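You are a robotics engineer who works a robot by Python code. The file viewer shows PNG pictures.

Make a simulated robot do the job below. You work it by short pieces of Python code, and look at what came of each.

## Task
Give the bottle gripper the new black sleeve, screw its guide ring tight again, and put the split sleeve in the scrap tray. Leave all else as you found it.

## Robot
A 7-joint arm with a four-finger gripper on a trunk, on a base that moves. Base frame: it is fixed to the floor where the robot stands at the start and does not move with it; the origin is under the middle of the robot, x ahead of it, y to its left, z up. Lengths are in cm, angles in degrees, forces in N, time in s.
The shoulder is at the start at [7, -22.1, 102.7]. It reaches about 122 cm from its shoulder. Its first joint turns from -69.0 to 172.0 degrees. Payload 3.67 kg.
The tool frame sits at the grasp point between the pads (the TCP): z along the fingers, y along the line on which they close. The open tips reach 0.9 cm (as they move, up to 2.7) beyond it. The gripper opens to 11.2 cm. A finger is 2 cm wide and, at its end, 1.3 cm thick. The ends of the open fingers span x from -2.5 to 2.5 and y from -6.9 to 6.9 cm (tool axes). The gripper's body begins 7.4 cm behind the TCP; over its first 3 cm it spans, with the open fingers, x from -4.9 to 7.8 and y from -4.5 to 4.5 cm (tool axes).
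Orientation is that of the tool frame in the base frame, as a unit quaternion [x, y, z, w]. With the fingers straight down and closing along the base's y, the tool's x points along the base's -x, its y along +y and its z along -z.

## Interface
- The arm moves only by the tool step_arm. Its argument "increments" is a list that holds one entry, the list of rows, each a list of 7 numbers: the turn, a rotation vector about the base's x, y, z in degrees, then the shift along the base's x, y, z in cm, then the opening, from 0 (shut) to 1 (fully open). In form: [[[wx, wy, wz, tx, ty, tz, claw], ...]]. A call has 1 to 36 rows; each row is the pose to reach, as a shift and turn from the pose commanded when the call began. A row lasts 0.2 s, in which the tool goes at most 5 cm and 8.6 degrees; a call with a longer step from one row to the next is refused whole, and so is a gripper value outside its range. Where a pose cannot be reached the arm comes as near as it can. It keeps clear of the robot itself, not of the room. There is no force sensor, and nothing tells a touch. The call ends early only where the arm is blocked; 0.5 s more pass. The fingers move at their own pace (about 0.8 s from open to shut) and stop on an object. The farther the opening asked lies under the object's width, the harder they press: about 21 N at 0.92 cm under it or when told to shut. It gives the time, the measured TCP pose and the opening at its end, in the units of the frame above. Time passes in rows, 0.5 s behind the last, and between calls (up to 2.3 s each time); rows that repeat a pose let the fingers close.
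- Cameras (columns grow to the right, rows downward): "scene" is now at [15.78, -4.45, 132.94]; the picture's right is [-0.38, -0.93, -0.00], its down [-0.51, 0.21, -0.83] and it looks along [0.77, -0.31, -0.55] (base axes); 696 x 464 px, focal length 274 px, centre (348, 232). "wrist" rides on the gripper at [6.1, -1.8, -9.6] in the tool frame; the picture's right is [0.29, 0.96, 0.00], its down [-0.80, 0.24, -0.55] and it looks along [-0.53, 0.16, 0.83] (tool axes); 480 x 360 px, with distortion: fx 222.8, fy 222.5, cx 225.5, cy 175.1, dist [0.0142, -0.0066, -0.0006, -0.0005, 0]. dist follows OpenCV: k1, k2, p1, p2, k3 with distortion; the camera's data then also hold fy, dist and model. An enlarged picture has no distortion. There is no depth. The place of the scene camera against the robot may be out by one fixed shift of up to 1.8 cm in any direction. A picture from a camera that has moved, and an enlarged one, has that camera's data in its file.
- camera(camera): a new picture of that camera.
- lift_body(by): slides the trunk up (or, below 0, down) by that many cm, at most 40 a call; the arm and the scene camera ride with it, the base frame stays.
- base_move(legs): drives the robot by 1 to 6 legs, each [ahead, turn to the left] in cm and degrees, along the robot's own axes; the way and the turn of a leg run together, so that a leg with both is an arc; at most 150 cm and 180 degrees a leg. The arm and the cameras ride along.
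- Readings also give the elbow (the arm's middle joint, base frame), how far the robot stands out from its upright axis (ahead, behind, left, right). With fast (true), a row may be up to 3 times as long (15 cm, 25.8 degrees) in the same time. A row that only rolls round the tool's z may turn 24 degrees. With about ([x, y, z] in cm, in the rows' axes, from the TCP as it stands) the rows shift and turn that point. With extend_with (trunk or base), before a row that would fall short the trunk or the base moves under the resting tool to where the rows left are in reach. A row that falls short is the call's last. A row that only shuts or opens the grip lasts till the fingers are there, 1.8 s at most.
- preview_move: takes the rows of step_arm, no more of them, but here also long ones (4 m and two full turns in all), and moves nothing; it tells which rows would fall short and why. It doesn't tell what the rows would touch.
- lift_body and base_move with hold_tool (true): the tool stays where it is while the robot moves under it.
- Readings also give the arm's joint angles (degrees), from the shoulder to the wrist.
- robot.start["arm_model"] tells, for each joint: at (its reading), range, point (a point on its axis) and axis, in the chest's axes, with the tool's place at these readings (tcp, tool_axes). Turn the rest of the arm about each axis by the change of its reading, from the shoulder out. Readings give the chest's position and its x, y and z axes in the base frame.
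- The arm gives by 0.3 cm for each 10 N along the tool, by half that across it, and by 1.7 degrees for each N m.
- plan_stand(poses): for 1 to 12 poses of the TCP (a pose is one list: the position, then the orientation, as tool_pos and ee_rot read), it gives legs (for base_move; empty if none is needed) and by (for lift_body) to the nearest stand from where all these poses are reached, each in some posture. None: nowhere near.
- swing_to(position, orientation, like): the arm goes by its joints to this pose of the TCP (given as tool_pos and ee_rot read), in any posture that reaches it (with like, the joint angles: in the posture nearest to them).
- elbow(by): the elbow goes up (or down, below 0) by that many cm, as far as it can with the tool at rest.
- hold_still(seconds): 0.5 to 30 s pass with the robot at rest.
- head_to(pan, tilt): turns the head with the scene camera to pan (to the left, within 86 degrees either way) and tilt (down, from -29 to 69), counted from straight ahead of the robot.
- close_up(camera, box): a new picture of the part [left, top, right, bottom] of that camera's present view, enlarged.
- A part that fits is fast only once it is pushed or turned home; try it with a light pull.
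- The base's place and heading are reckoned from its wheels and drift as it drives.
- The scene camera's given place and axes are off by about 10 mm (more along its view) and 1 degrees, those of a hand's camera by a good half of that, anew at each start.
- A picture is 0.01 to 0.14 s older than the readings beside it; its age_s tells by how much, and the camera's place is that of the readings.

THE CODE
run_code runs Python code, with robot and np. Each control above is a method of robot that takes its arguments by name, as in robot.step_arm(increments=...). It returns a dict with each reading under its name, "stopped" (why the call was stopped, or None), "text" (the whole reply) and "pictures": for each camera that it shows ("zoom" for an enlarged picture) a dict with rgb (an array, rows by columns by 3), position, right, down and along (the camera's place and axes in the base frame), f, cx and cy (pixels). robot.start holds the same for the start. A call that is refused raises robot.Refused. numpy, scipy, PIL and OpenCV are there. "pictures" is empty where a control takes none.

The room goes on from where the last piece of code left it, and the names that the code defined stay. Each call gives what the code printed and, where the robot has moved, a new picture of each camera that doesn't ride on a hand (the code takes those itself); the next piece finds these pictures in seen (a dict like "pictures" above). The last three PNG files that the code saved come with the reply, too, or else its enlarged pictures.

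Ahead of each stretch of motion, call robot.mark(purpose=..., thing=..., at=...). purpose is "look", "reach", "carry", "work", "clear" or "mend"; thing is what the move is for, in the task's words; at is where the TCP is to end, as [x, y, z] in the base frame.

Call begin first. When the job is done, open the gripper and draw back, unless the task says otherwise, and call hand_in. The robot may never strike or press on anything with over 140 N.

Request:
begin()

```text
The code runs in /workdir/runs/start0.
time: 0.0
tool_pos: [42.65, -59.81, 112.91]
ee_rot: [0.0, 1.0, -0.001, 0.001]
opening: 11.19
joint angles: [169.6, -3.1, -53.5, 113.4, 11.5, -63.3, -58.1]
elbow: [18.55, -22.16, 153.57]
trunk travel left (down, up): [-47.5, 36.5]
robot x, y, heading: [-0.06, -0.06, -0.2]
stands out: [49.0, 28.0, 30.0, 67.5]
chest position: [0.03, 0.04, 102.54]
chest axes: [[1.0, 0.0, -0.0001], [0.0, 1.0, 0.0004], [0.0001, -0.0004, 1.0]]
head pan, tilt: [-22.2, 33.7]
at 0 s; pictures: scene
```

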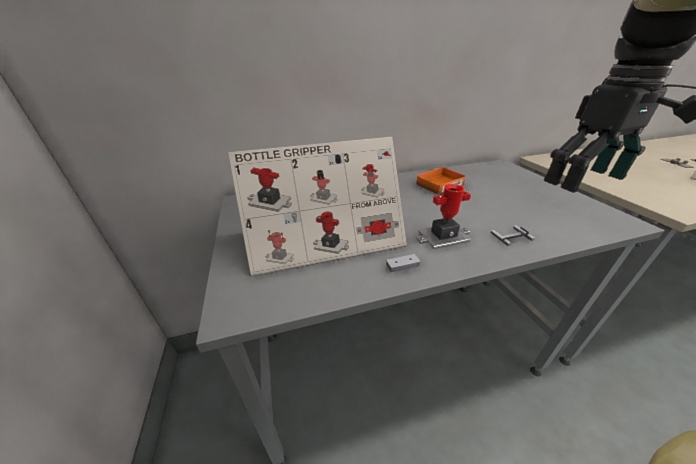

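```python
print(robot.start.keys())
print(robot.start['arm_model'])
from PIL import Image
def save(p,name): Image.fromarray(p['rgb']).save(name)
r=robot.close_up(camera='scene',box=[225,130,415,280]); save(r['pictures']['zoom'],'a.png'); print({k:v for k,v in r['pictures']['zoom'].items() if k!='rgb'}, r['pictures']['zoom']['rgb'].shape)
r=robot.close_up(camera='scene',box=[380,160,550,280]); save(r['pictures']['zoom'],'b.png')
r=robot.camera(camera='wrist'); save(r['pictures']['wrist'],'c.png')
print(r['text'])
```

```text
dict_keys(['stopped', 'text', 'time', 'tool_pos', 'ee_rot', 'opening', 'joint angles', 'elbow', 'trunk travel left (down, up)', 'robot x, y, heading', 'stands out', 'chest position', 'chest axes', 'head pan, tilt', 'pictures', 'arm_model'])
{'at': [169.6, -3.1, -53.55, 113.41, 11.48, -63.26, -58.12], 'range': [[-66.0, 170.0], [-23.0, 147.0], [-147.0, 147.0], [2.0, 144.0], [-164.0, 164.0], [-115.0, 115.0], [-172.0, 172.0]], 'point': [[6.99, -13.57, 0.01], [6.99, -22.11, 0.02], [9.8, -21.26, 15.34], [18.53, -22.21, 50.85], [27.24, -34.85, 47.16], [42.64, -59.61, 32.5], [42.65, -59.61, 27.0]], 'axis': [[0.0, -1.0, 0.0004], [0.9836, -0.0001, -0.1805], [0.1802, 0.0545, 0.9821], [0.7853, 0.5932, -0.177], [0.4719, -0.7587, -0.4491], [-0.8494, -0.5278, -0.0008], [0.0011, -0.0003, -1.0]], 'slides': [False, False, False, False, False, False, False], 'tcp': [42.67, -59.62, 10.35], 'tool_axes': [[-1.0, 0.0004, -0.0011], [0.0004, 1.0, -0.0003], [0.0011, -0.0003, -1.0]]}
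{'position': array([ 15.78,  -4.45, 132.94]), 'right': array([-3.781e-01, -9.258e-01, -3.000e-04]), 'down': array([-0.5133,  0.2099, -0.8321]), 'along': array([ 0.7704, -0.3144, -0.5546]), 'f': 847.3, 'cx': 434.6, 'cy': 315.5, 'age_s': 0.116} (464, 696, 3)
taken
at 0 s; pictures: a.png, b.png, c.png
```

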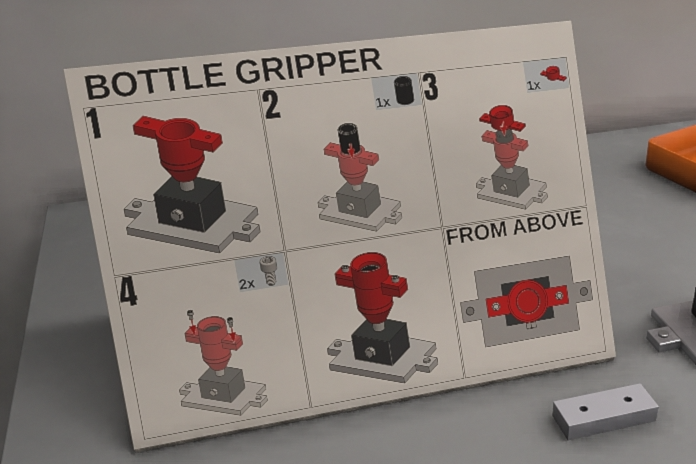

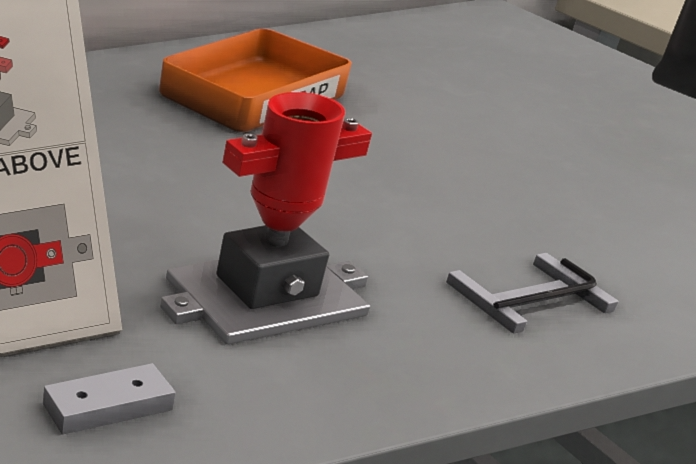

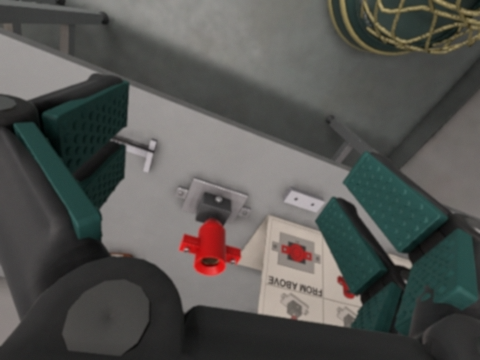

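```python
r=robot.close_up(camera='scene',box=[410,175,490,255]); save(r['pictures']['zoom'],'a.png')
r=robot.close_up(camera='scene',box=[470,205,560,265]); save(r['pictures']['zoom'],'b.png')
r=robot.close_up(camera='wrist',box=[100,120,340,300]); save(r['pictures']['zoom'],'c.png')
```

```text
at 0 s; pictures: a.png, b.png, c.png
```

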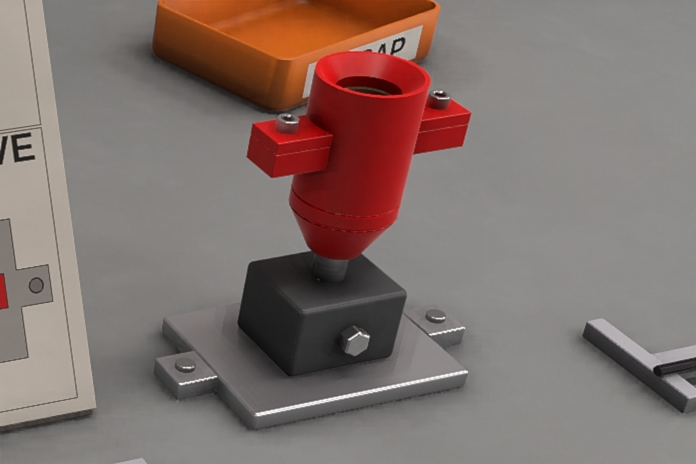

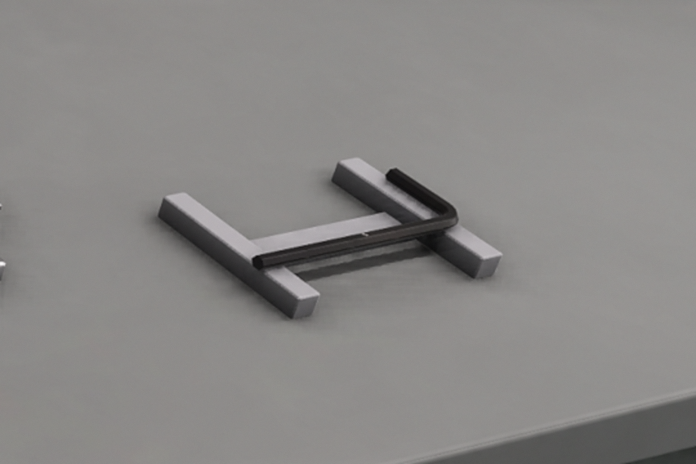

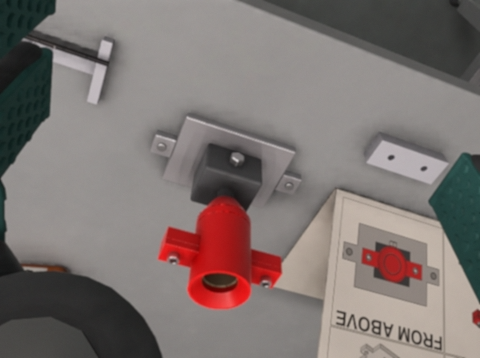

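```python
r=robot.close_up(camera='scene',box=[230,150,345,220]); save(r['pictures']['zoom'],'a.png')
r=robot.close_up(camera='scene',box=[300,140,410,215]); save(r['pictures']['zoom'],'b.png')
r=robot.close_up(camera='scene',box=[240,195,410,280]); save(r['pictures']['zoom'],'c.png')
```

```text
at 0 s; pictures: a.png, b.png, c.png
```

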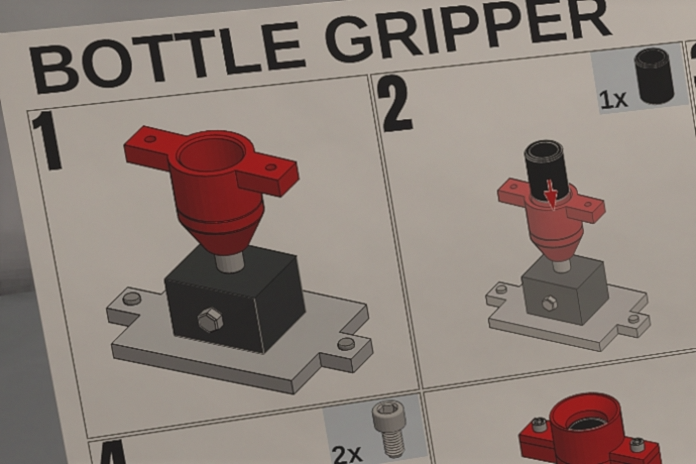

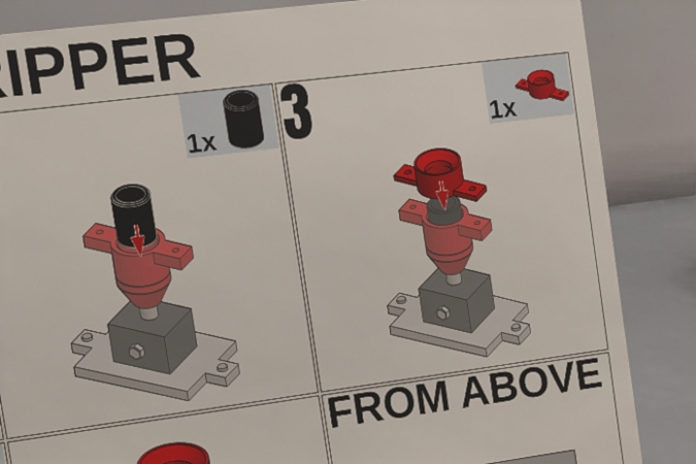

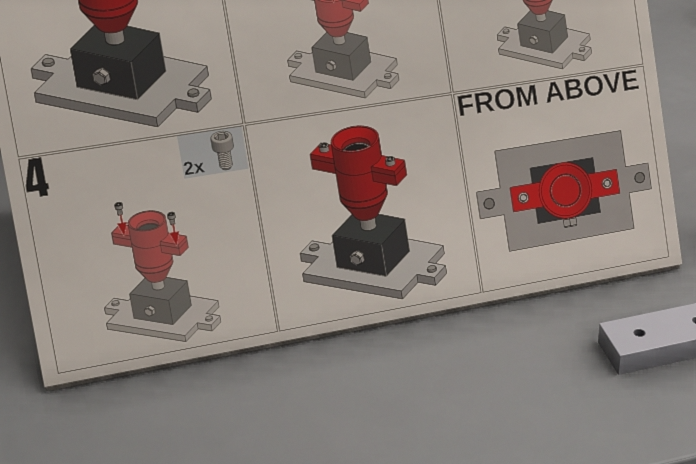

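```python
r=robot.close_up(camera='scene',box=[500,110,696,250]); save(r['pictures']['zoom'],'a.png')
r=robot.close_up(camera='scene',box=[180,180,420,360]); save(r['pictures']['zoom'],'b.png')
r=robot.close_up(camera='wrist',box=[0,0,480,360]); save(r['pictures']['zoom'],'c.png')
```

```text
at 0 s; pictures: a.png, b.png, c.png
```

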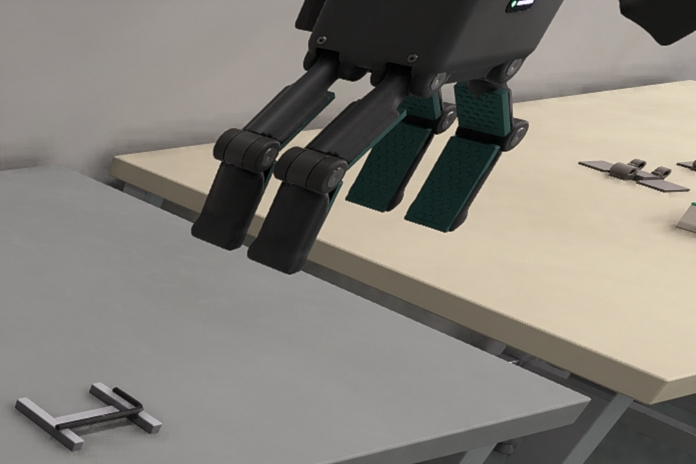

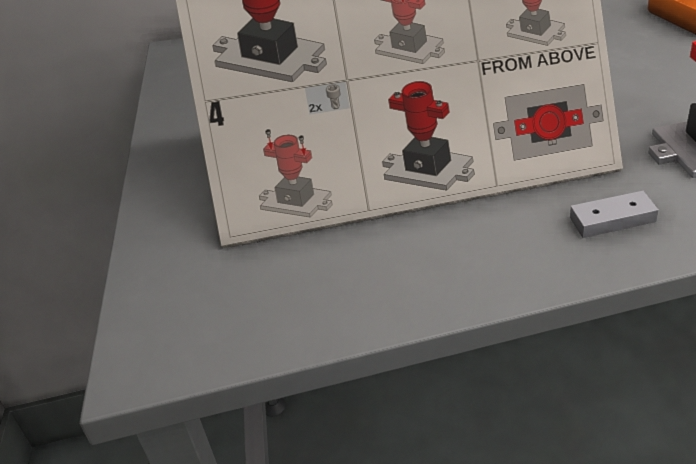

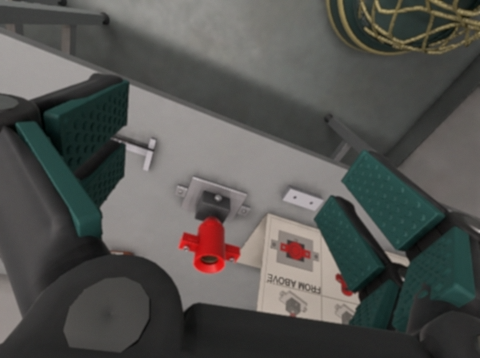

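```python
import cv2
from scipy.spatial.transform import Rotation as Rot
def ray(p,u,v):
    if p.get('dist') is not None and np.any(p['dist']):
        K=np.array([[p['f'],0,p['cx']],[0,p.get('fy',p['f']),p['cy']],[0,0,1.]])
        x,y=cv2.undistortPoints(np.array([[[u,v]]],float),K,np.array(p['dist'],float))[0,0]
    else:
        x=(u-p['cx'])/p['f']; y=(v-p['cy'])/p.get('fy',p['f'])
    d=np.array(p['along'])+x*np.array(p['right'])+y*np.array(p['down'])
    return np.array(p['position'],float), d/np.linalg.norm(d)
def proj(p,X):
    X=np.array(X,float); q=X-np.array(p['position'])
    z=q@np.array(p['along']); x=q@np.array(p['right'])/z; y=q@np.array(p['down'])/z
    if p.get('dist') is not None and np.any(p['dist']):
        k1,k2,p1,p2,k3=p['dist']; r2=x*x+y*y; s=1+k1*r2+k2*r2*r2+k3*r2**3
        x,y=x*s+2*p1*x*y+p2*(r2+2*x*x), y*s+p1*(r2+2*y*y)+2*p2*x*y
    return np.stack([p['cx']+p['f']*x, p['cy']+p.get('fy',p['f'])*y],-1)
def onz(p,u,v,z):
    o,d=ray(p,u,v); return o+d*(z-o[2])/d[2]
def tri(obs):
    A=np.zeros((3,3));b=np.zeros(3);rs=[]
    for p,u,v in obs:
        o,d=ray(p,u,v); M=np.eye(3)-np.outer(d,d); A+=M;b+=M@o; rs.append((o,M))
    X=np.linalg.solve(A,b)
    return X,[round(float(np.linalg.norm(M@(X-o))),3) for o,M in rs]
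np.set_printoptions(precision=3,suppress=True)
def zoom(cam,box,name=None):
    p=robot.close_up(camera=cam,box=[int(b) for b in box])['pictures']['zoom']
    if name: save(p,name)
    return p
S0=zoom('scene',[380,160,550,280]); W0=zoom('wrist',[100,120,340,300])
print({k:v for k,v in W0.items() if k!='rgb'})
w=robot.camera(camera='wrist')['pictures']['wrist']; print({k:v for k,v in w.items() if k!='rgb'})
for n,a,b in [('screwL',(250,137),(266,283)),('screwR',(352,122),(173,262)),('holeL',(82,395),(424,168)),('holeR',(138,383),(391,157)),('boltL',(182,299),(289,184)),('boltR',(348,267),(161,146)),('hex',(296,286),(237,158))]:
    print(n,tri([(S0,*a),(W0,*b)]))
```

```text
{'position': array([ 36.74, -61.36, 122.72]), 'right': array([-0.287,  0.958,  0.   ]), 'down': array([0.797, 0.238, 0.554]), 'along': array([ 0.531,  0.159, -0.832]), 'f': 444.0, 'cx': 250.5, 'cy': 109.8, 'age_s': 0.126}
{'position': array([ 36.74, -61.36, 122.72]), 'right': array([-0.287,  0.958,  0.   ]), 'down': array([0.797, 0.238, 0.554]), 'along': array([ 0.531,  0.159, -0.832]), 'f': 222.8, 'cx': 225.5, 'cy': 175.1, 'fy': 222.5, 'dist': array([ 0.014, -0.007, -0.001, -0.001,  0.   ]), 'model': 'radial', 'age_s': 0.126}
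screwL (array([ 66.592, -51.141, 100.967]), [0.284, 0.284])
screwR (array([ 65.605, -58.86 , 101.239]), [0.179, 0.179])
holeL (array([ 60.435, -35.789,  88.348]), [0.008, 0.008])
holeR (array([ 59.992, -39.753,  88.469]), [0.001, 0.001])
boltL (array([ 66.814, -48.128,  88.328]), [0.267, 0.267])
boltR (array([ 65.198, -61.946,  88.772]), [0.208, 0.208])
hex (array([ 63.093, -54.794,  90.326]), [0.065, 0.065])
at 0 s; pictures: 014_zoom.png, 015_zoom.png
```

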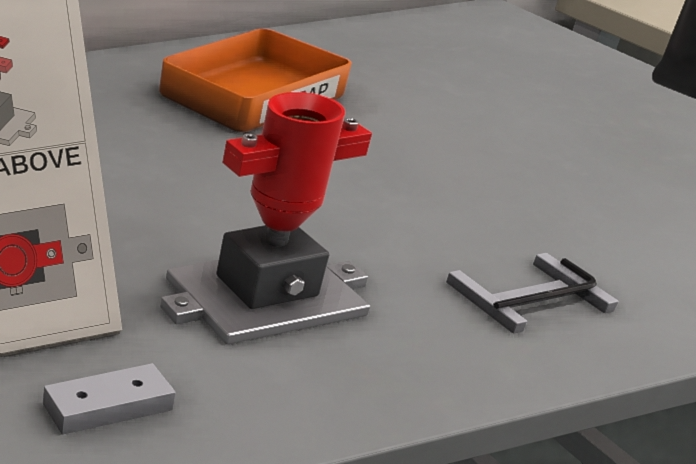

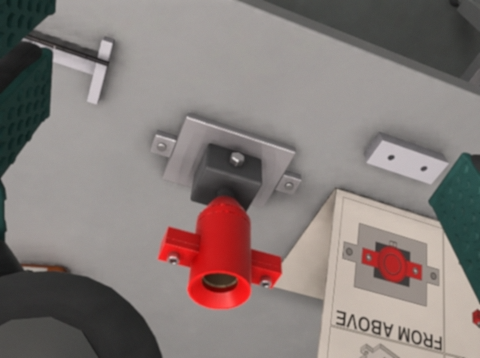

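```python
S=robot.start['pictures']['scene']
zt=87.0
for n,(u,v) in dict(frontL=(197,344),frontR=(664,231),backR=(503,159),backL=(226,194),signL=(250,274),signR=(408,246),trayA=(417,186),trayB=(439,194),trayC=(465,184)).items(): print(n,onz(S,u,v,zt))
K0=zoom('scene',[470,205,560,265])
for n,(u,v) in dict(longtip=(258,262),bend=(455,219),shorttip=(391,175)).items(): print(n,onz(K0,u,v,zt+1.3))
for n,(u,v) in dict(a=(165,198),b=(185,193),c=(300,299),d=(320,294),e=(337,161),f=(357,157),g=(482,259),h=(502,254)).items(): print(n,onz(K0,u,v,zt+1.0))
print(onz(S,229,152,108),onz(S,392,137,108))
AM=robot.start['arm_model']
PT=np.array(AM['point']);AX=np.array(AM['axis']);AX/=np.linalg.norm(AX,axis=1)[:,None];Q0=np.array(AM['at']);RNG=np.array(AM['range'])
def fk(q,full=False):
    R=np.eye(3);t=np.zeros(3);pts=[];axs=[]
    for i in range(7):
        pts.append(R@PT[i]+t);axs.append(R@AX[i])
        Ri=Rot.from_rotvec(AX[i]*np.radians(q[i]-Q0[i])).as_matrix()
        t=R@(PT[i]-Ri@PT[i])+t; R=R@Ri
    p=R@np.array(AM['tcp'])+t; Rt=R@np.array(AM['tool_axes']).T
    return (p,Rt,np.array(pts),np.array(axs)) if full else (p,Rt)
print(fk(Q0,True))
print(np.linalg.norm(PT[3]-PT[1]),np.linalg.norm(PT[5]-PT[3]))
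```

```text
frontL [55.264 10.021 87.   ]
frontR [  43.753 -119.591   87.   ]
backR [ 111.418 -127.82    87.   ]
backL [121.47    2.754  87.   ]
signL [71.478 -1.148 87.   ]
signR [ 66.654 -43.411  87.   ]
trayA [100.076 -68.985  87.   ]
trayB [ 90.663 -72.546  87.   ]
trayC [ 94.294 -88.335  87.   ]
longtip [ 57.89  -69.143  88.3  ]
bend [ 57.184 -78.314  88.3  ]
shorttip [ 60.327 -78.726  88.3  ]
a [ 62.731 -69.753  88.   ]
b [ 62.706 -70.743  88.   ]
c [ 55.875 -69.092  88.   ]
d [ 55.828 -70.013  88.   ]
e [ 62.18  -78.131  88.   ]
f [ 62.097 -79.116  88.   ]
g [ 55.187 -77.389  88.   ]
h [ 55.137 -78.364  88.   ]
[102.636  -2.326 108.   ] [ 98.997 -54.69  108.   ]
(array([ 42.67, -59.62,  10.35]), array([[-1.   ,  0.   ,  0.001],
       [ 0.   ,  1.   , -0.   ],
       [-0.001, -0.   , -1.   ]]), array([[  6.99, -13.57,   0.01],
       [  6.99, -22.11,   0.02],
       [  9.8 , -21.26,  15.34],
       [ 18.53, -22.21,  50.85],
       [ 27.24, -34.85,  47.16],
       [ 42.64, -59.61,  32.5 ],
       [ 42.65, -59.61,  27.  ]]), array([[ 0.   , -1.   ,  0.   ],
       [ 0.984, -0.   , -0.18 ],
       [ 0.18 ,  0.055,  0.982],
       [ 0.785,  0.593, -0.177],
       [ 0.472, -0.759, -0.449],
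       [-0.849, -0.528, -0.001],
       [ 0.001, -0.   , -1.   ]]))
52.12360789507956 48.13288480862122
at 0 s; pictures: 017_zoom.png
```

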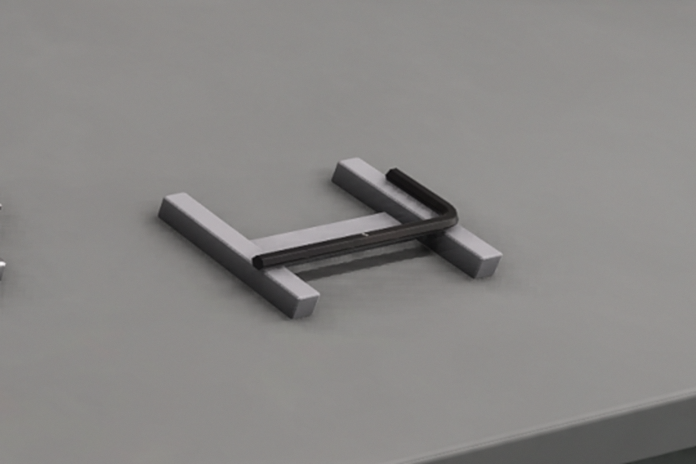

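```python
robot.mark(purpose='look',thing='free floor on the way to the bottle gripper',at=[42.65,-59.81,112.91])
r=robot.head_to(pan=-85,tilt=38); print(r['text'])
```

```text
time: 1.7
tool_pos: [42.65, -59.81, 112.91]
ee_rot: [0.0, 1.0, -0.001, 0.001]
opening: 11.19
joint angles: [169.6, -3.1, -53.5, 113.4, 11.5, -63.3, -58.1]
elbow: [18.55, -22.16, 153.57]
trunk travel left (down, up): [-47.5, 36.5]
robot x, y, heading: [-0.06, -0.06, -0.2]
stands out: [49.0, 28.0, 30.0, 67.5]
chest position: [0.03, 0.04, 102.54]
chest axes: [[1.0, 0.0, -0.0001], [0.0, 1.0, 0.0004], [0.0001, -0.0004, 1.0]]
head pan, tilt: [-84.9, 37.9]
at 2 s; pictures: scene
```

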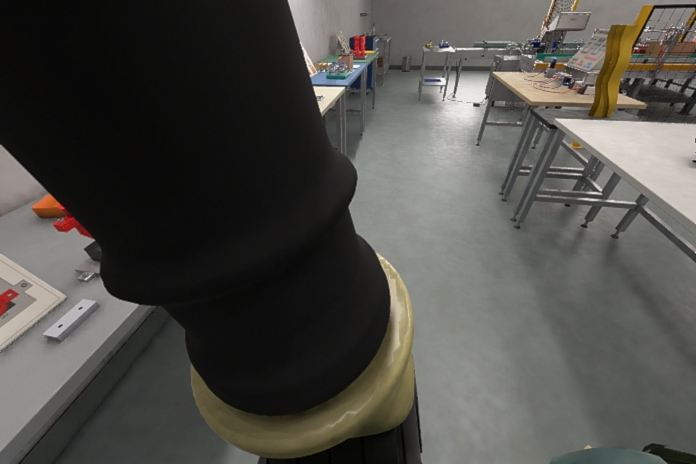

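```python
p=seen['scene']; print(p['position'], onz(p,555,119,85), onz(p,516,226,0))
from scipy.optimize import least_squares
def ik(p,R,q0,w=0.002,qref=None):
    qref=q0 if qref is None else qref
    def f(q):
        pp,RR=fk(q)
        return np.r_[pp-p, 30*Rot.from_matrix(RR@R.T).as_rotvec(), w*(q-qref)]
    s=least_squares(f,np.clip(q0,RNG[:,0]+.01,RNG[:,1]-.01),bounds=(RNG[:,0],RNG[:,1]))
    return s.x, np.linalg.norm(s.fun[:6])
def frame(z,x):
    z=np.array(z,float);z/=np.linalg.norm(z);x=np.array(x,float);x-=z*(x@z);x/=np.linalg.norm(x)
    return np.c_[x,np.cross(z,x),z]
def Rz(a): return Rot.from_euler('z',a,degrees=True).as_matrix()
def down(az): return frame([0,0,-1],[np.cos(np.radians(az)),np.sin(np.radians(az)),0])
poses=dict(pick=([57.5,-76,88.5],frame([0,1,-1],[0,1,1])),hold=([60,-37,96],frame([0,-1,-1],[0,1,-1])),regrip=([60,-40,98],down(180)),screw=([66.5,-51,111],down(180)),screwR=([65.5,-59,111],down(180)),ring=([66,-55,104],down(180)),tray=([96,-79,94],down(180)))
for base,h,zc in [((15,-27),-25,102.5),((15,-27),-25,118),((15,-27),-25,130),((12,-27),-15,118)]:
    print(base,h,zc); q=Q0.copy()
    for n,(P,R) in poses.items():
        Pc=Rz(-h)@(np.array(P)-[base[0],base[1],zc]); q,e=ik(Pc,Rz(-h)@R,q)
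        el=Rz(h)@fk(q,True)[2][3]+[base[0],base[1],zc]
        print('  ',n,q.round(0),round(e,2),el.round(0))
```

```text
[  6.02 -11.25 132.09] [-101.281 -191.223   85.   ] [-113.145 -200.028    0.   ]
(15, -27) -25 102.5
   pick [138.  -9. -30. 112.  50. -84.   8.] 0.0 [ 48. -60. 139.]
   hold [170. -23.  52. 120. -36. -66. 143.] 0.0 [ 31. -34. 148.]
   regrip [141.  19.  64. 126. -50. -62.  60.] 0.0 [ 36. -76. 141.]
   screw [143.  28.  64. 111. -46. -79.  43.] 0.0 [ 30. -82. 140.]
   screwR [143.  35.  62. 112. -49. -82.  38.] 0.0 [ 26. -86. 137.]
   ring [140.  31.  60. 116. -52. -75.  43.] 0.0 [ 30. -85. 137.]
   tray [115.  19.  56.  61. -57. -81.   7.] 0.0 [ 48. -82. 122.]
(15, -27) -25 118
   pick [126.  -3. -24. 110.  55. -73.   3.] 0.0 [ 52. -68. 146.]
   hold [143. -23.  52. 120. 121.  69. -10.] 0.0 [ 49. -42. 154.]
   regrip [ 125.   16.   61.  130.  108.   56. -105.] 0.0 [ 46. -78. 146.]
   screw [ 129.   29.   65.  120.  119.   71. -127.] 0.0 [ 36. -86. 147.]
   screwR [ 130.   37.   62.  120.  117.   74. -133.] 0.0 [ 31. -91. 145.]
   ring [ 125.   32.   60.  122.  112.   68. -127.] 0.0 [ 36. -89. 143.]
   tray [ 103.   21.   60.   64.  113.   74. -169.] 0.0 [ 50. -85. 128.]
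(15, -27) -25 130
   pick [114.   1. -20. 105.  58. -66.  -1.] 0.0 [ 55. -73. 148.]
   hold [122. -23.  48. 117. 107.  75.   3.] 0.0 [ 59. -47. 153.]
   regrip [116.  11.  53. 129.  93.  50. -97.] 0.0 [ 52. -76. 151.]
   screw [ 123.   26.   58.  123.  108.   62. -122.] 0.0 [ 41. -86. 154.]
   screwR [ 124.   35.   55.  123.  107.   64. -129.] 0.0 [ 35. -91. 153.]
   ring [ 118.   29.   53.  123.  101.   59. -122.] 0.0 [ 41. -88. 150.]
   tray [  96.   19.   59.   61.  110.   68. -169.] 0.0 [ 51. -84. 133.]
(12, -27) -15 118
   pick [127.   6. -30. 112.  54. -71.   2.] 0.0 [ 53. -68. 146.]
   hold [146. -23.  41. 121. 128.  62. -15.] 0.0 [ 46. -36. 155.]
   regrip [ 133.   21.   50.  131.  111.   50. -107.] 0.0 [ 46. -75. 150.]
   screw [ 139.   35.   52.  121.  122.   67. -128.] 0.0 [ 36. -84. 150.]
   screwR [ 140.   43.   48.  122.  119.   71. -135.] 0.0 [ 31. -89. 147.]
   ring [ 135.   38.   47.  124.  115.   63. -128.] 0.0 [ 36. -87. 146.]
   tray [ 109.   30.   50.   66.  119.   70. -169.] 0.0 [ 50. -84. 131.]
at 2 s; pictures: none, as the robot has not moved
```

```python
for base,h,zc in [((6,-24),-10,118),((6,-24),0,118),((8,-18),-10,118),((0,0),0,118)]:
    print(base,h,zc); q=Q0.copy()
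    for n,(P,R) in poses.items():
        Pc=Rz(-h)@(np.array(P)-[base[0],base[1],zc]); q,e=ik(Pc,Rz(-h)@R,q)
        el=Rz(h)@fk(q,True)[2][3]+[base[0],base[1],zc]
        print('  ',n,q.round(0),round(e,2),el.round(0))
def quat(R): return Rot.from_matrix(R).as_quat()
print(robot.plan_stand(poses=[list(map(float,P))+list(map(float,quat(R))) for P,R in poses.values()])['text'])
```

```text
(6, -24) -10 118
   pick [125.  12. -32. 104.  52. -74.   6.] 0.0 [ 49. -67. 144.]
   hold [145. -22.  30. 119. 130.  58. -21.] 0.0 [ 42. -31. 155.]
   regrip [ 135.   25.   41.  127.  115.   49. -115.] 0.0 [ 41. -72. 150.]
   screw [ 142.   36.   43.  116.  124.   67. -135.] 0.0 [ 33. -80. 150.]
   screwR [ 144.   44.   39.  115.  121.   70. -141.] 0.0 [ 28. -85. 148.]
   ring [ 138.   40.   38.  118.  117.   62. -135.] 0.0 [ 33. -83. 147.]
   tray [  90.   36.   88.   54.   91.   88. -172.] 0.16 [ 48. -82. 118.]
(6, -24) 0 118
   pick [129.  22. -40. 107.  50. -72.   4.] 0.0 [ 52. -68. 146.]
   hold [145. -17.  23. 124. 130.  55. -19.] 0.0 [ 44. -30. 156.]
   regrip [ 142.   32.   31.  132.  113.   47. -113.] 0.0 [ 43. -72. 152.]
   screw [ 153.   45.   30.  121.  123.   66. -133.] 0.0 [ 33. -81. 151.]
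   screwR [ 158.   52.   24.  120.  119.   71. -139.] 0.0 [ 29. -86. 147.]
   ring [ 150.   48.   25.  123.  115.   62. -134.] 0.0 [ 34. -84. 147.]
   tray [ 108.   47.   51.   63.  114.   74. -172.] 0.0 [ 49. -82. 128.]
(8, -18) -10 118
   pick [124.  16. -35. 100.  49. -77.   6.] 0.0 [ 50. -65. 143.]
   hold [147. -20.  25. 125. 126.  52. -21.] 0.0 [ 43. -27. 156.]
   regrip [155. -23.   0. 130.  44. -31. -39.] 0.0 [ 38. -25. 160.]
   screw [158. -19. -14. 117.  31. -49. -39.] 0.0 [ 35. -29. 162.]
   screwR [156. -14. -20. 116.  28. -48. -43.] 0.0 [ 37. -34. 163.]
   ring [151. -15. -16. 119.  32. -40. -43.] 0.0 [ 40. -34. 161.]
   tray [112.   4. -25.  52.  24. -64. -35.] 0.0 [ 59. -55. 134.]
(0, 0) 0 118
   pick [118.  39. -40.  68.  41. -91.  15.] 0.0 [ 43. -57. 134.]
   hold [139. -23. -14. 124. -45. -27. 135.] 0.01 [ 41.  -3. 152.]
   regrip [154.  38.   1. 121. -55. -43.  28.] 0.0 [ 28. -54. 154.]
   screw [161.  43.   2. 103. -48. -63.  12.] 0.0 [ 23. -57. 153.]
   screwR [163.  47.  -2.  99. -49. -66.   5.] 0.0 [ 21. -60. 151.]
   ring [157.  46.  -1. 103. -51. -58.  10.] 0.0 [ 24. -60. 150.]
   tray [ 93.  34.  20.   8. -22. -80. -31.] 4.34 [ 51. -50. 117.]
legs: [[0.0, -63.4], [33.54, 0.0], [0.0, 63.4]]
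by: 0.0
at 2 s; pictures: scene
```

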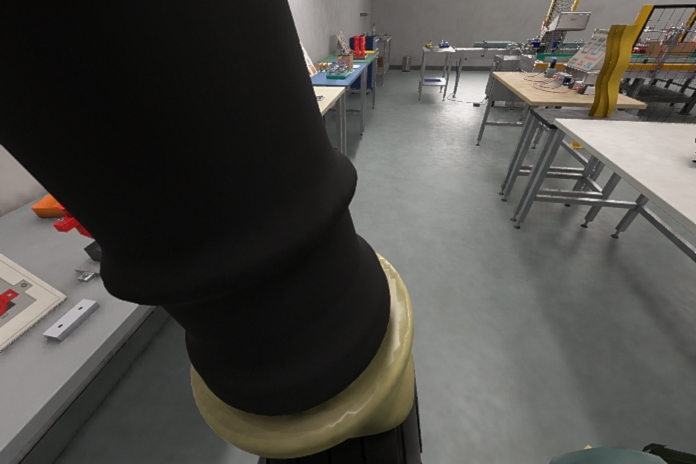

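```python
robot.mark(purpose='reach',thing='stand in front of the bottle gripper',at=[45,-89,125])
r=robot.base_move(legs=[[0,-70],[26.5,0],[0,64]]); print(r['stopped'],r['robot x, y, heading'])
r=robot.lift_body(by=12)
r=robot.head_to(pan=-26,tilt=42); print(r['text'])
```

```text
None [9.01, -25.3, -6.3]
time: 13.2
tool_pos: [45.13, -89.36, 125.03]
ee_rot: [0.056, 0.998, 0.0, 0.0]
opening: 11.19
joint angles: [169.6, -3.1, -53.5, 113.4, 11.5, -63.3, -58.0]
elbow: [25.3, -49.39, 165.65]
trunk travel left (down, up): [-59.5, 24.5]
robot x, y, heading: [9.01, -25.3, -6.3]
stands out: [49.1, 28.0, 30.0, 67.5]
chest position: [9.28, -25.38, 114.51]
chest axes: [[0.9939, -0.1104, -0.0001], [0.1104, 0.9939, 0.0004], [0.0001, -0.0004, 1.0]]
head pan, tilt: [-26.0, 41.9]
at 13 s; pictures: scene
```

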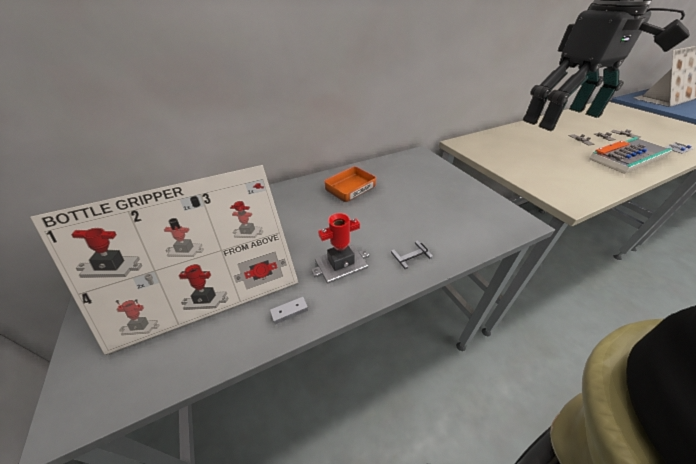

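```python
S1=seen['scene']
W1=robot.camera(camera='wrist')['pictures']['wrist']; 
Z=zoom('wrist',[0,0,480,360]); Image.fromarray(Z['rgb']).resize((1200,900),Image.LANCZOS).save('a.png')
S1g=zoom('scene',[290,205,400,285],'b.png')
zoom('scene',[260,140,440,260],'c.png');
```

```text
at 13 s; pictures: a.png, b.png, c.png
```

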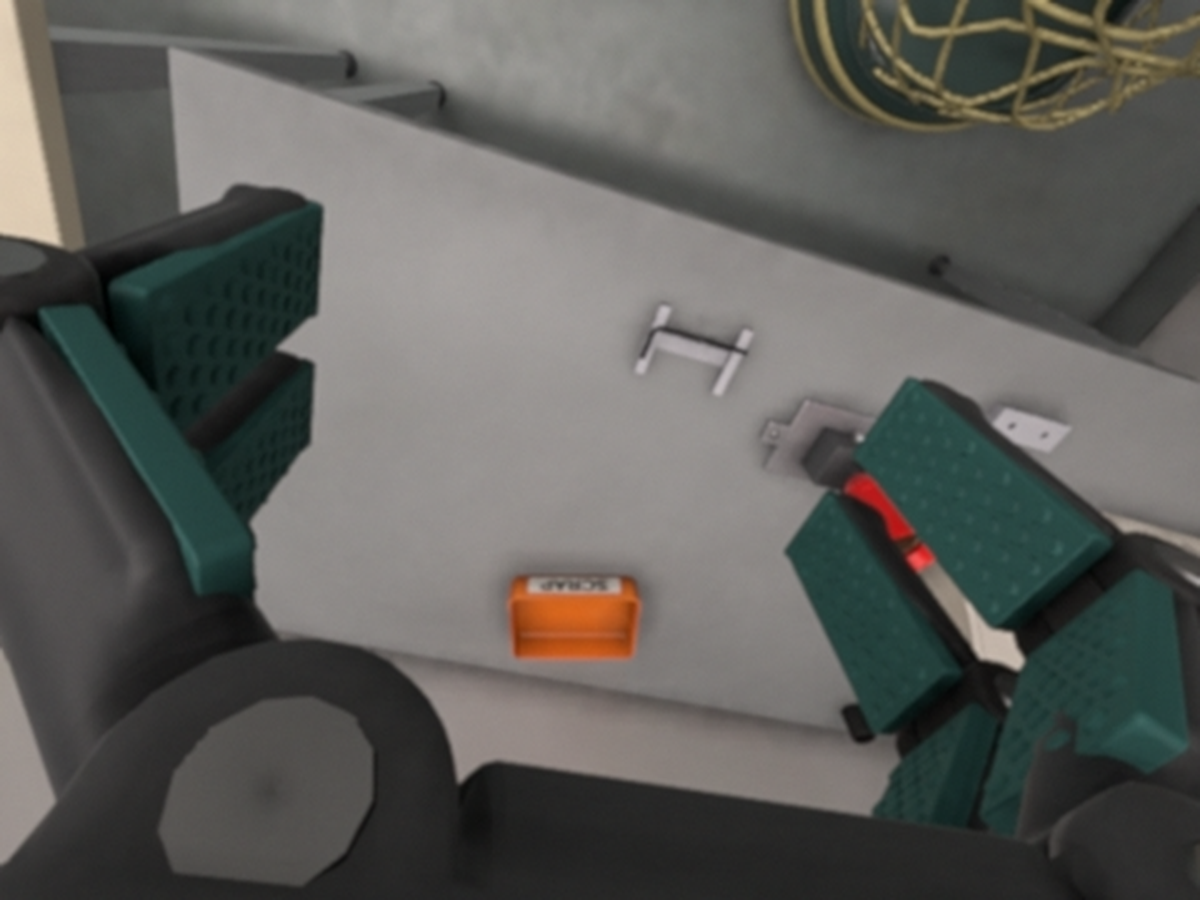

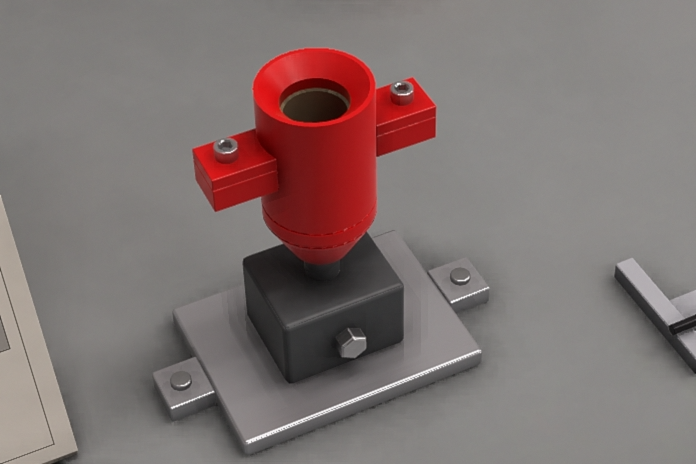

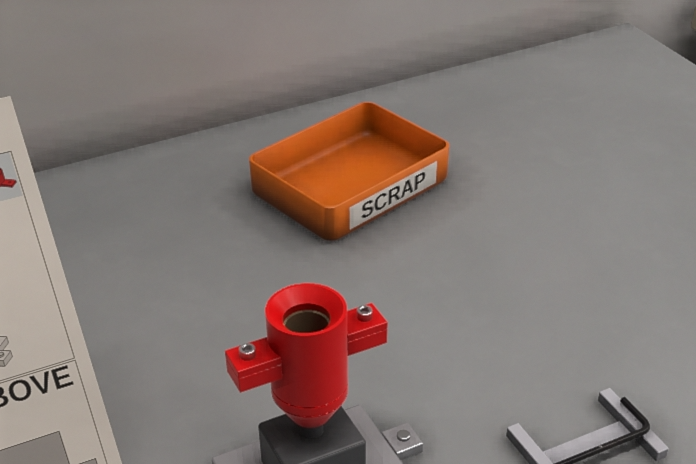

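```python
Z=zoom('wrist',[305,260,385,320],'a.png')
print(onz(W1,857/2.5,712/2.5,87),onz(W1,860/2.5,738/2.5,91))
W1k=zoom('wrist',[240,110,320,170],'b.png')
S1k=zoom('scene',[378,230,447,276],'c.png')
```

```text
[111.828 -31.769  87.   ] [111.976 -33.107  91.   ]
at 13 s; pictures: a.png, b.png, c.png
```

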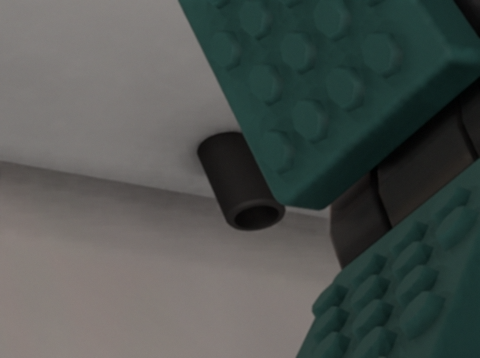

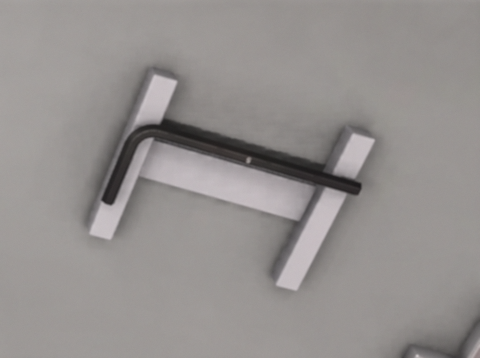

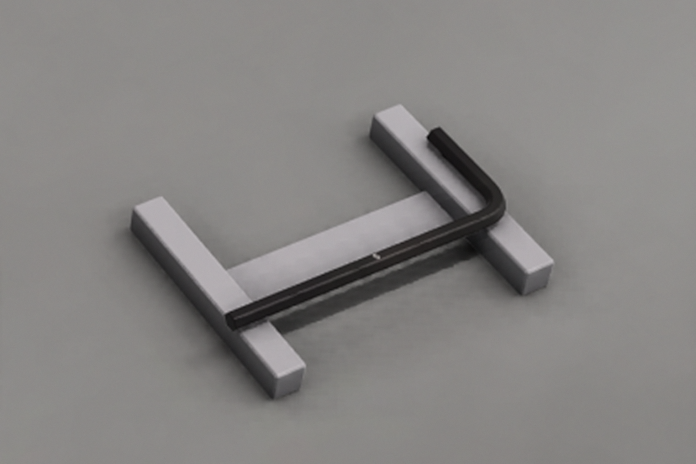

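```python
for n,a,b in [('tip',(230,322),(360,188)),('short',(434,133),(107,203)),('mark',(376,256),(248,160)),('LrailFR',(304,364),(346,126)),('LrailFL',(277,375),(374,134)),('LrailBL',(135,207),(297,290)),('LrailBR',(161,197),(276,285)),('RrailBL',(375,114),(110,239)),('RrailBR',(399,104),(89,235)),('RrailFR',(553,261),(153,72)),('RrailFL',(526,272),(177,79))]:
    print(n,tri([(S1k,*a),(W1k,*b)]))
from scipy.spatial.transform import Slerp
ST={}
def upd(r):
    ST['r']=r; ST['p']=np.array(r['tool_pos'],float); ST['R']=Rot.from_quat(r['ee_rot']).as_matrix(); return r
upd(r)
CMD={'p':ST['p'].copy(),'R':ST['R'].copy(),'c':1.0}
def rows_of(poses):
    return [list(map(float,np.r_[np.degrees(Rot.from_matrix(R@CMD['R'].T).as_rotvec()),p-CMD['p'],c])) for p,R,c in poses]
def path(wps,v=3.5,w=7.0,ease=3,smooth=0,nmin=1):
    """wps: list of (p,R,claw) after the commanded pose; returns sampled poses"""
    W=[(CMD['p'],CMD['R'],CMD['c'])]
    for x in wps:
        W.append((np.array(x[0],float) if x[0] is not None else W[-1][0], x[1] if x[1] is not None else W[-1][1], x[2] if len(x)>2 and x[2] is not None else W[-1][2]))
    L=[0]
    for a,b in zip(W[:-1],W[1:]):
        L.append(L[-1]+max(np.linalg.norm(b[0]-a[0])/v,np.degrees(Rot.from_matrix(b[1]@a[1].T).magnitude())/w,1e-3))
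    L=np.array(L);T=L[-1]
    n=max(int(np.ceil(T+ease)),nmin)
    vel=np.minimum(1,np.minimum(np.arange(1,n+1),np.arange(n,0,-1))/(ease+1)); s=np.cumsum(vel)/vel.sum()*T
    sl=Slerp(L,Rot.from_matrix([x[1] for x in W])); P=np.array([x[0] for x in W]); C=[x[2] for x in W]
    out=[]
    for si in np.clip(s,0,T):
        h=min(smooth,si,T-si); ss=np.clip(si+np.linspace(-h,h,9),0,T)
        out.append((np.array([np.interp(ss,L,P[:,k]).mean() for k in range(3)]), sl(ss).mean().as_matrix(), float(np.interp(si,L,C))))
    return out
def status():
    r=ST['r']; e=np.degrees(Rot.from_matrix(ST['R']@CMD['R'].T).as_rotvec())
    print('t',r['time'],'stop',r['stopped'],'p',ST['p'],'dp',(ST['p']-CMD['p']).round(2),'dR',e.round(2),'open',r['opening'],'q',r['joint angles'],'el',r['elbow'],'chest',r['chest position'][2])
def run(poses,quiet=False,**kw):
    for i in range(0,len(poses),36):
        ch=poses[i:i+36]
        r=upd(robot.step_arm(increments=[rows_of(ch)],**kw))
        if r['stopped']:
            print('STOPPED',r['text']); status(); CMD.update(p=ST['p'].copy(),R=ST['R'].copy(),c=ch[-1][2]); return False
        CMD.update(p=ch[-1][0].copy(),R=ch[-1][1].copy(),c=ch[-1][2])
    if not quiet: status()
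    return True
def prev(poses):
    k=max(1,int(np.ceil(len(poses)/36))); ps=poses[::-1][::k][::-1]
    print(robot.preview_move(increments=[rows_of(ps)])['text'])
Rk=Rz(-5)@frame([0,1,-1],[0,1,1])
prev(path([([57.5,-88,101],Rk,0.25)]))
```

```text
tip (array([ 57.355, -69.922,  88.275]), [0.03, 0.03])
short (array([ 59.584, -79.308,  88.533]), [0.039, 0.039])
mark (array([ 56.884, -74.597,  88.591]), [0.024, 0.024])
LrailFR (array([ 55.416, -71.034,  87.641]), [0.16, 0.16])
LrailFL (array([ 55.403, -70.005,  87.895]), [0.122, 0.122])
LrailBL (array([ 62.192, -70.668,  88.007]), [0.046, 0.046])
LrailBR (array([ 62.141, -71.558,  87.965]), [0.043, 0.043])
RrailBL (array([ 61.247, -78.704,  88.202]), [0.071, 0.071])
RrailBR (array([ 61.198, -79.564,  88.219]), [0.054, 0.054])
RrailFR (array([ 54.419, -78.906,  88.118]), [0.063, 0.063])
RrailFL (array([ 54.51 , -77.978,  88.135]), [0.06, 0.06])
every row is in reach
at 13 s; pictures: scene
```

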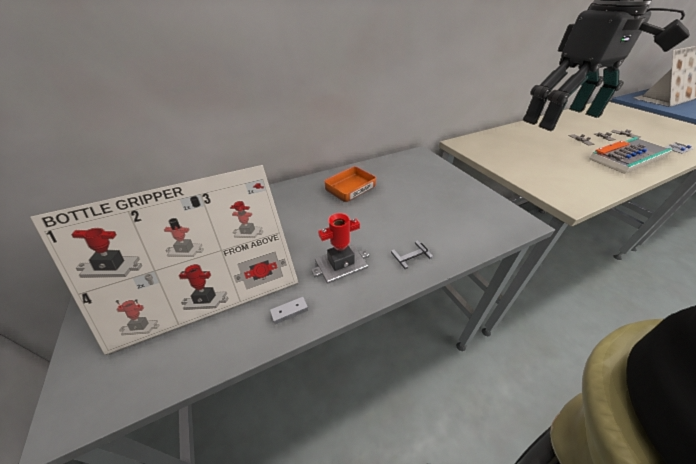

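```python
def Rx(a): return Rot.from_euler('x',a,degrees=True).as_matrix()
def Ry(a): return Rot.from_euler('y',a,degrees=True).as_matrix()
Rk=Rz(-6)@frame([0,1,-1],[0,1,1])
PICS={}
def shot(name,cam,box=None,fn=None):
    p=zoom(cam,box) if box is not None else robot.camera(camera=cam)['pictures'][cam]
    p=dict(p); p['cam']=cam; p['tp']=ST['p'].copy(); p['tR']=ST['R'].copy(); p['cp']=CMD['p'].copy(); p['cR']=CMD['R'].copy(); p['t']=ST['r']['time']; p['open']=ST['r']['opening']; PICS[name]=p
    if fn:
        im=Image.fromarray(p['rgb'])
        if cam=='wrist': im=im.resize((im.width*2,im.height*2),Image.BICUBIC)
        im.save(fn)
    return p
def look(name,cam,X,half,fn=None):
    """enlarged picture centred on point X; half = half width in px"""
    f=robot.camera(camera=cam)['pictures'][cam]; u,v=proj(f,X); H,W=f['rgb'].shape[:2]; hh=half*H/W
    u=np.clip(u,half,W-half); v=np.clip(v,hh,H-hh)
    return shot(name,cam,[round(u-half),round(v-hh),round(u+half),round(v+hh)],fn)
for n,p in dict(W1k=W1k,S1k=S1k,S1g=S1g).items():
    p=dict(p); p['cam']='wrist' if n[0]=='W' else 'scene'; p['tp']=ST['p'].copy(); p['tR']=ST['R'].copy(); p['t']=13.2; PICS[n]=p
R0=CMD['R'].copy()
RA=Slerp([0,1],Rot.from_matrix([R0,Rk]))(0.6).as_matrix()
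robot.mark(purpose='reach',thing='hex key',at=[56.6,-77.0,90.5])
run(path([([53,-84,107],RA,0.4)]))
shot('A','wrist',[0,0,480,360],'a.png'); look('Ak','wrist',[58,-75,88],64,'b.png');
```

```text
t 16.5 stop None p [ 53.   -84.01 106.97] dp [ 0.   -0.01 -0.03] dR [0.09 0.13 0.08] open 4.43 q [140.8, 0.6, -55.1, 110.2, 38.1, -81.1, -22.9] el [47.54, -55.48, 153.5] chest 114.74
at 16 s; pictures: scene, a.png, b.png
```

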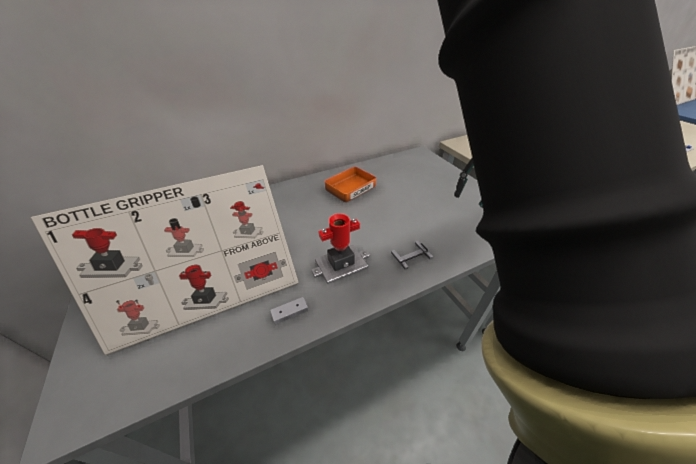

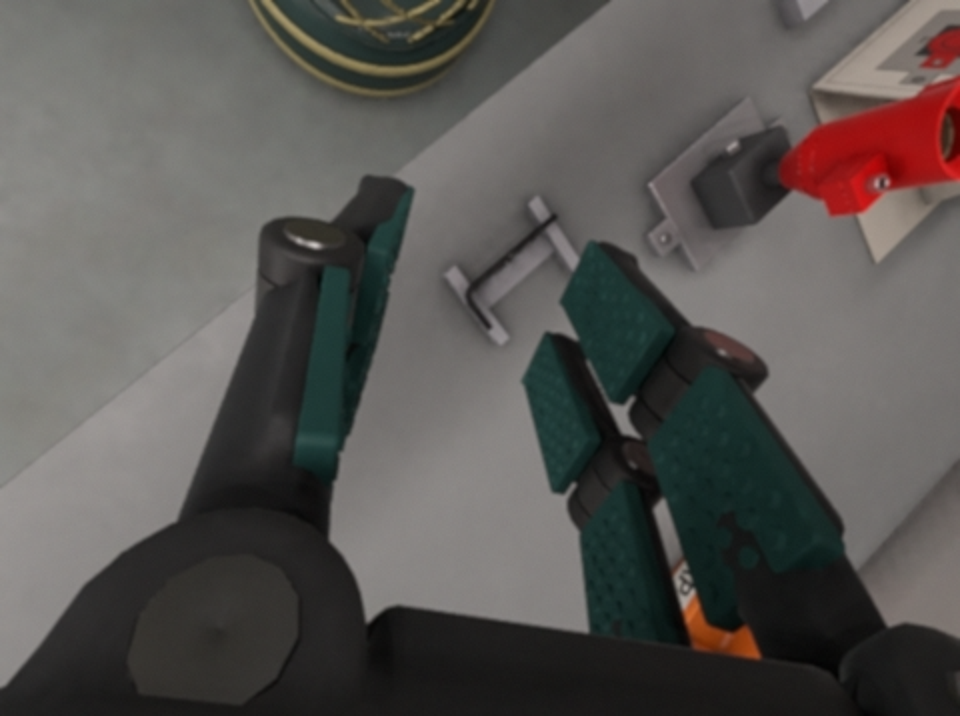

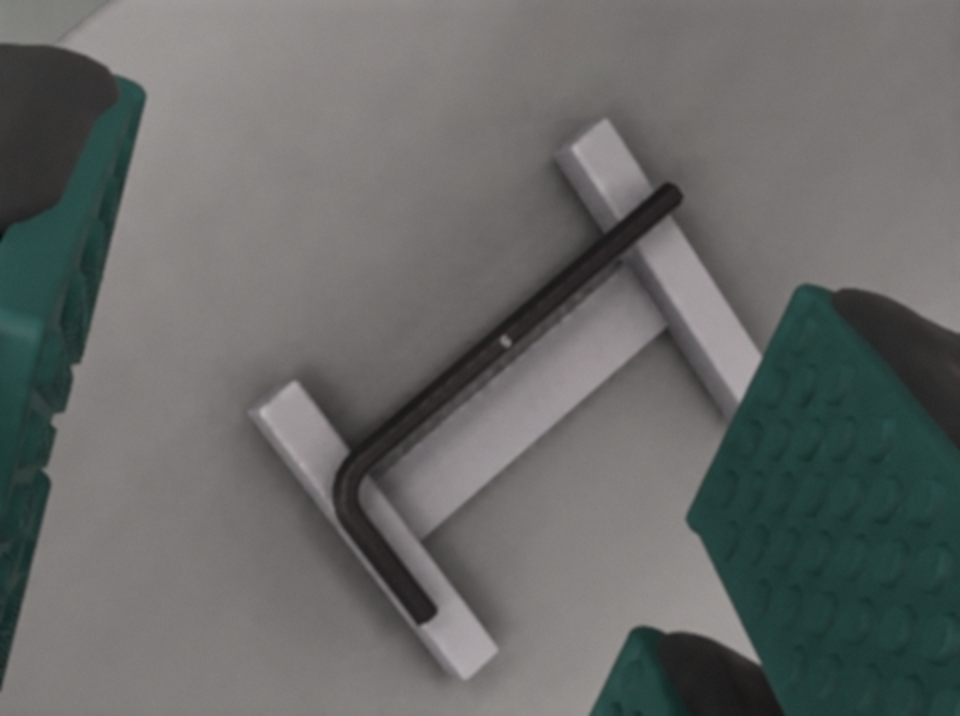

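```python
run(path([([56.4,-78.6,95.3],Rk,0.17)]))
shot('B','wrist',[0,0,480,360],'a.png'); look('Bk','wrist',[57.5,-74.5,88.5],100,'b.png'); look('Bs','scene',[57.5,-76,90.5],40,'c.png');
```

```text
t 18.7 stop None p [ 56.38 -78.58  95.3 ] dp [-0.02  0.02  0.  ] dR [ 0.03 -0.03 -0.07] open 1.88 q [130.1, 6.3, -49.1, 112.5, 56.7, -85.7, 2.0] el [53.47, -60.87, 146.0] chest 114.71
at 19 s; pictures: scene, a.png, b.png, c.png
```

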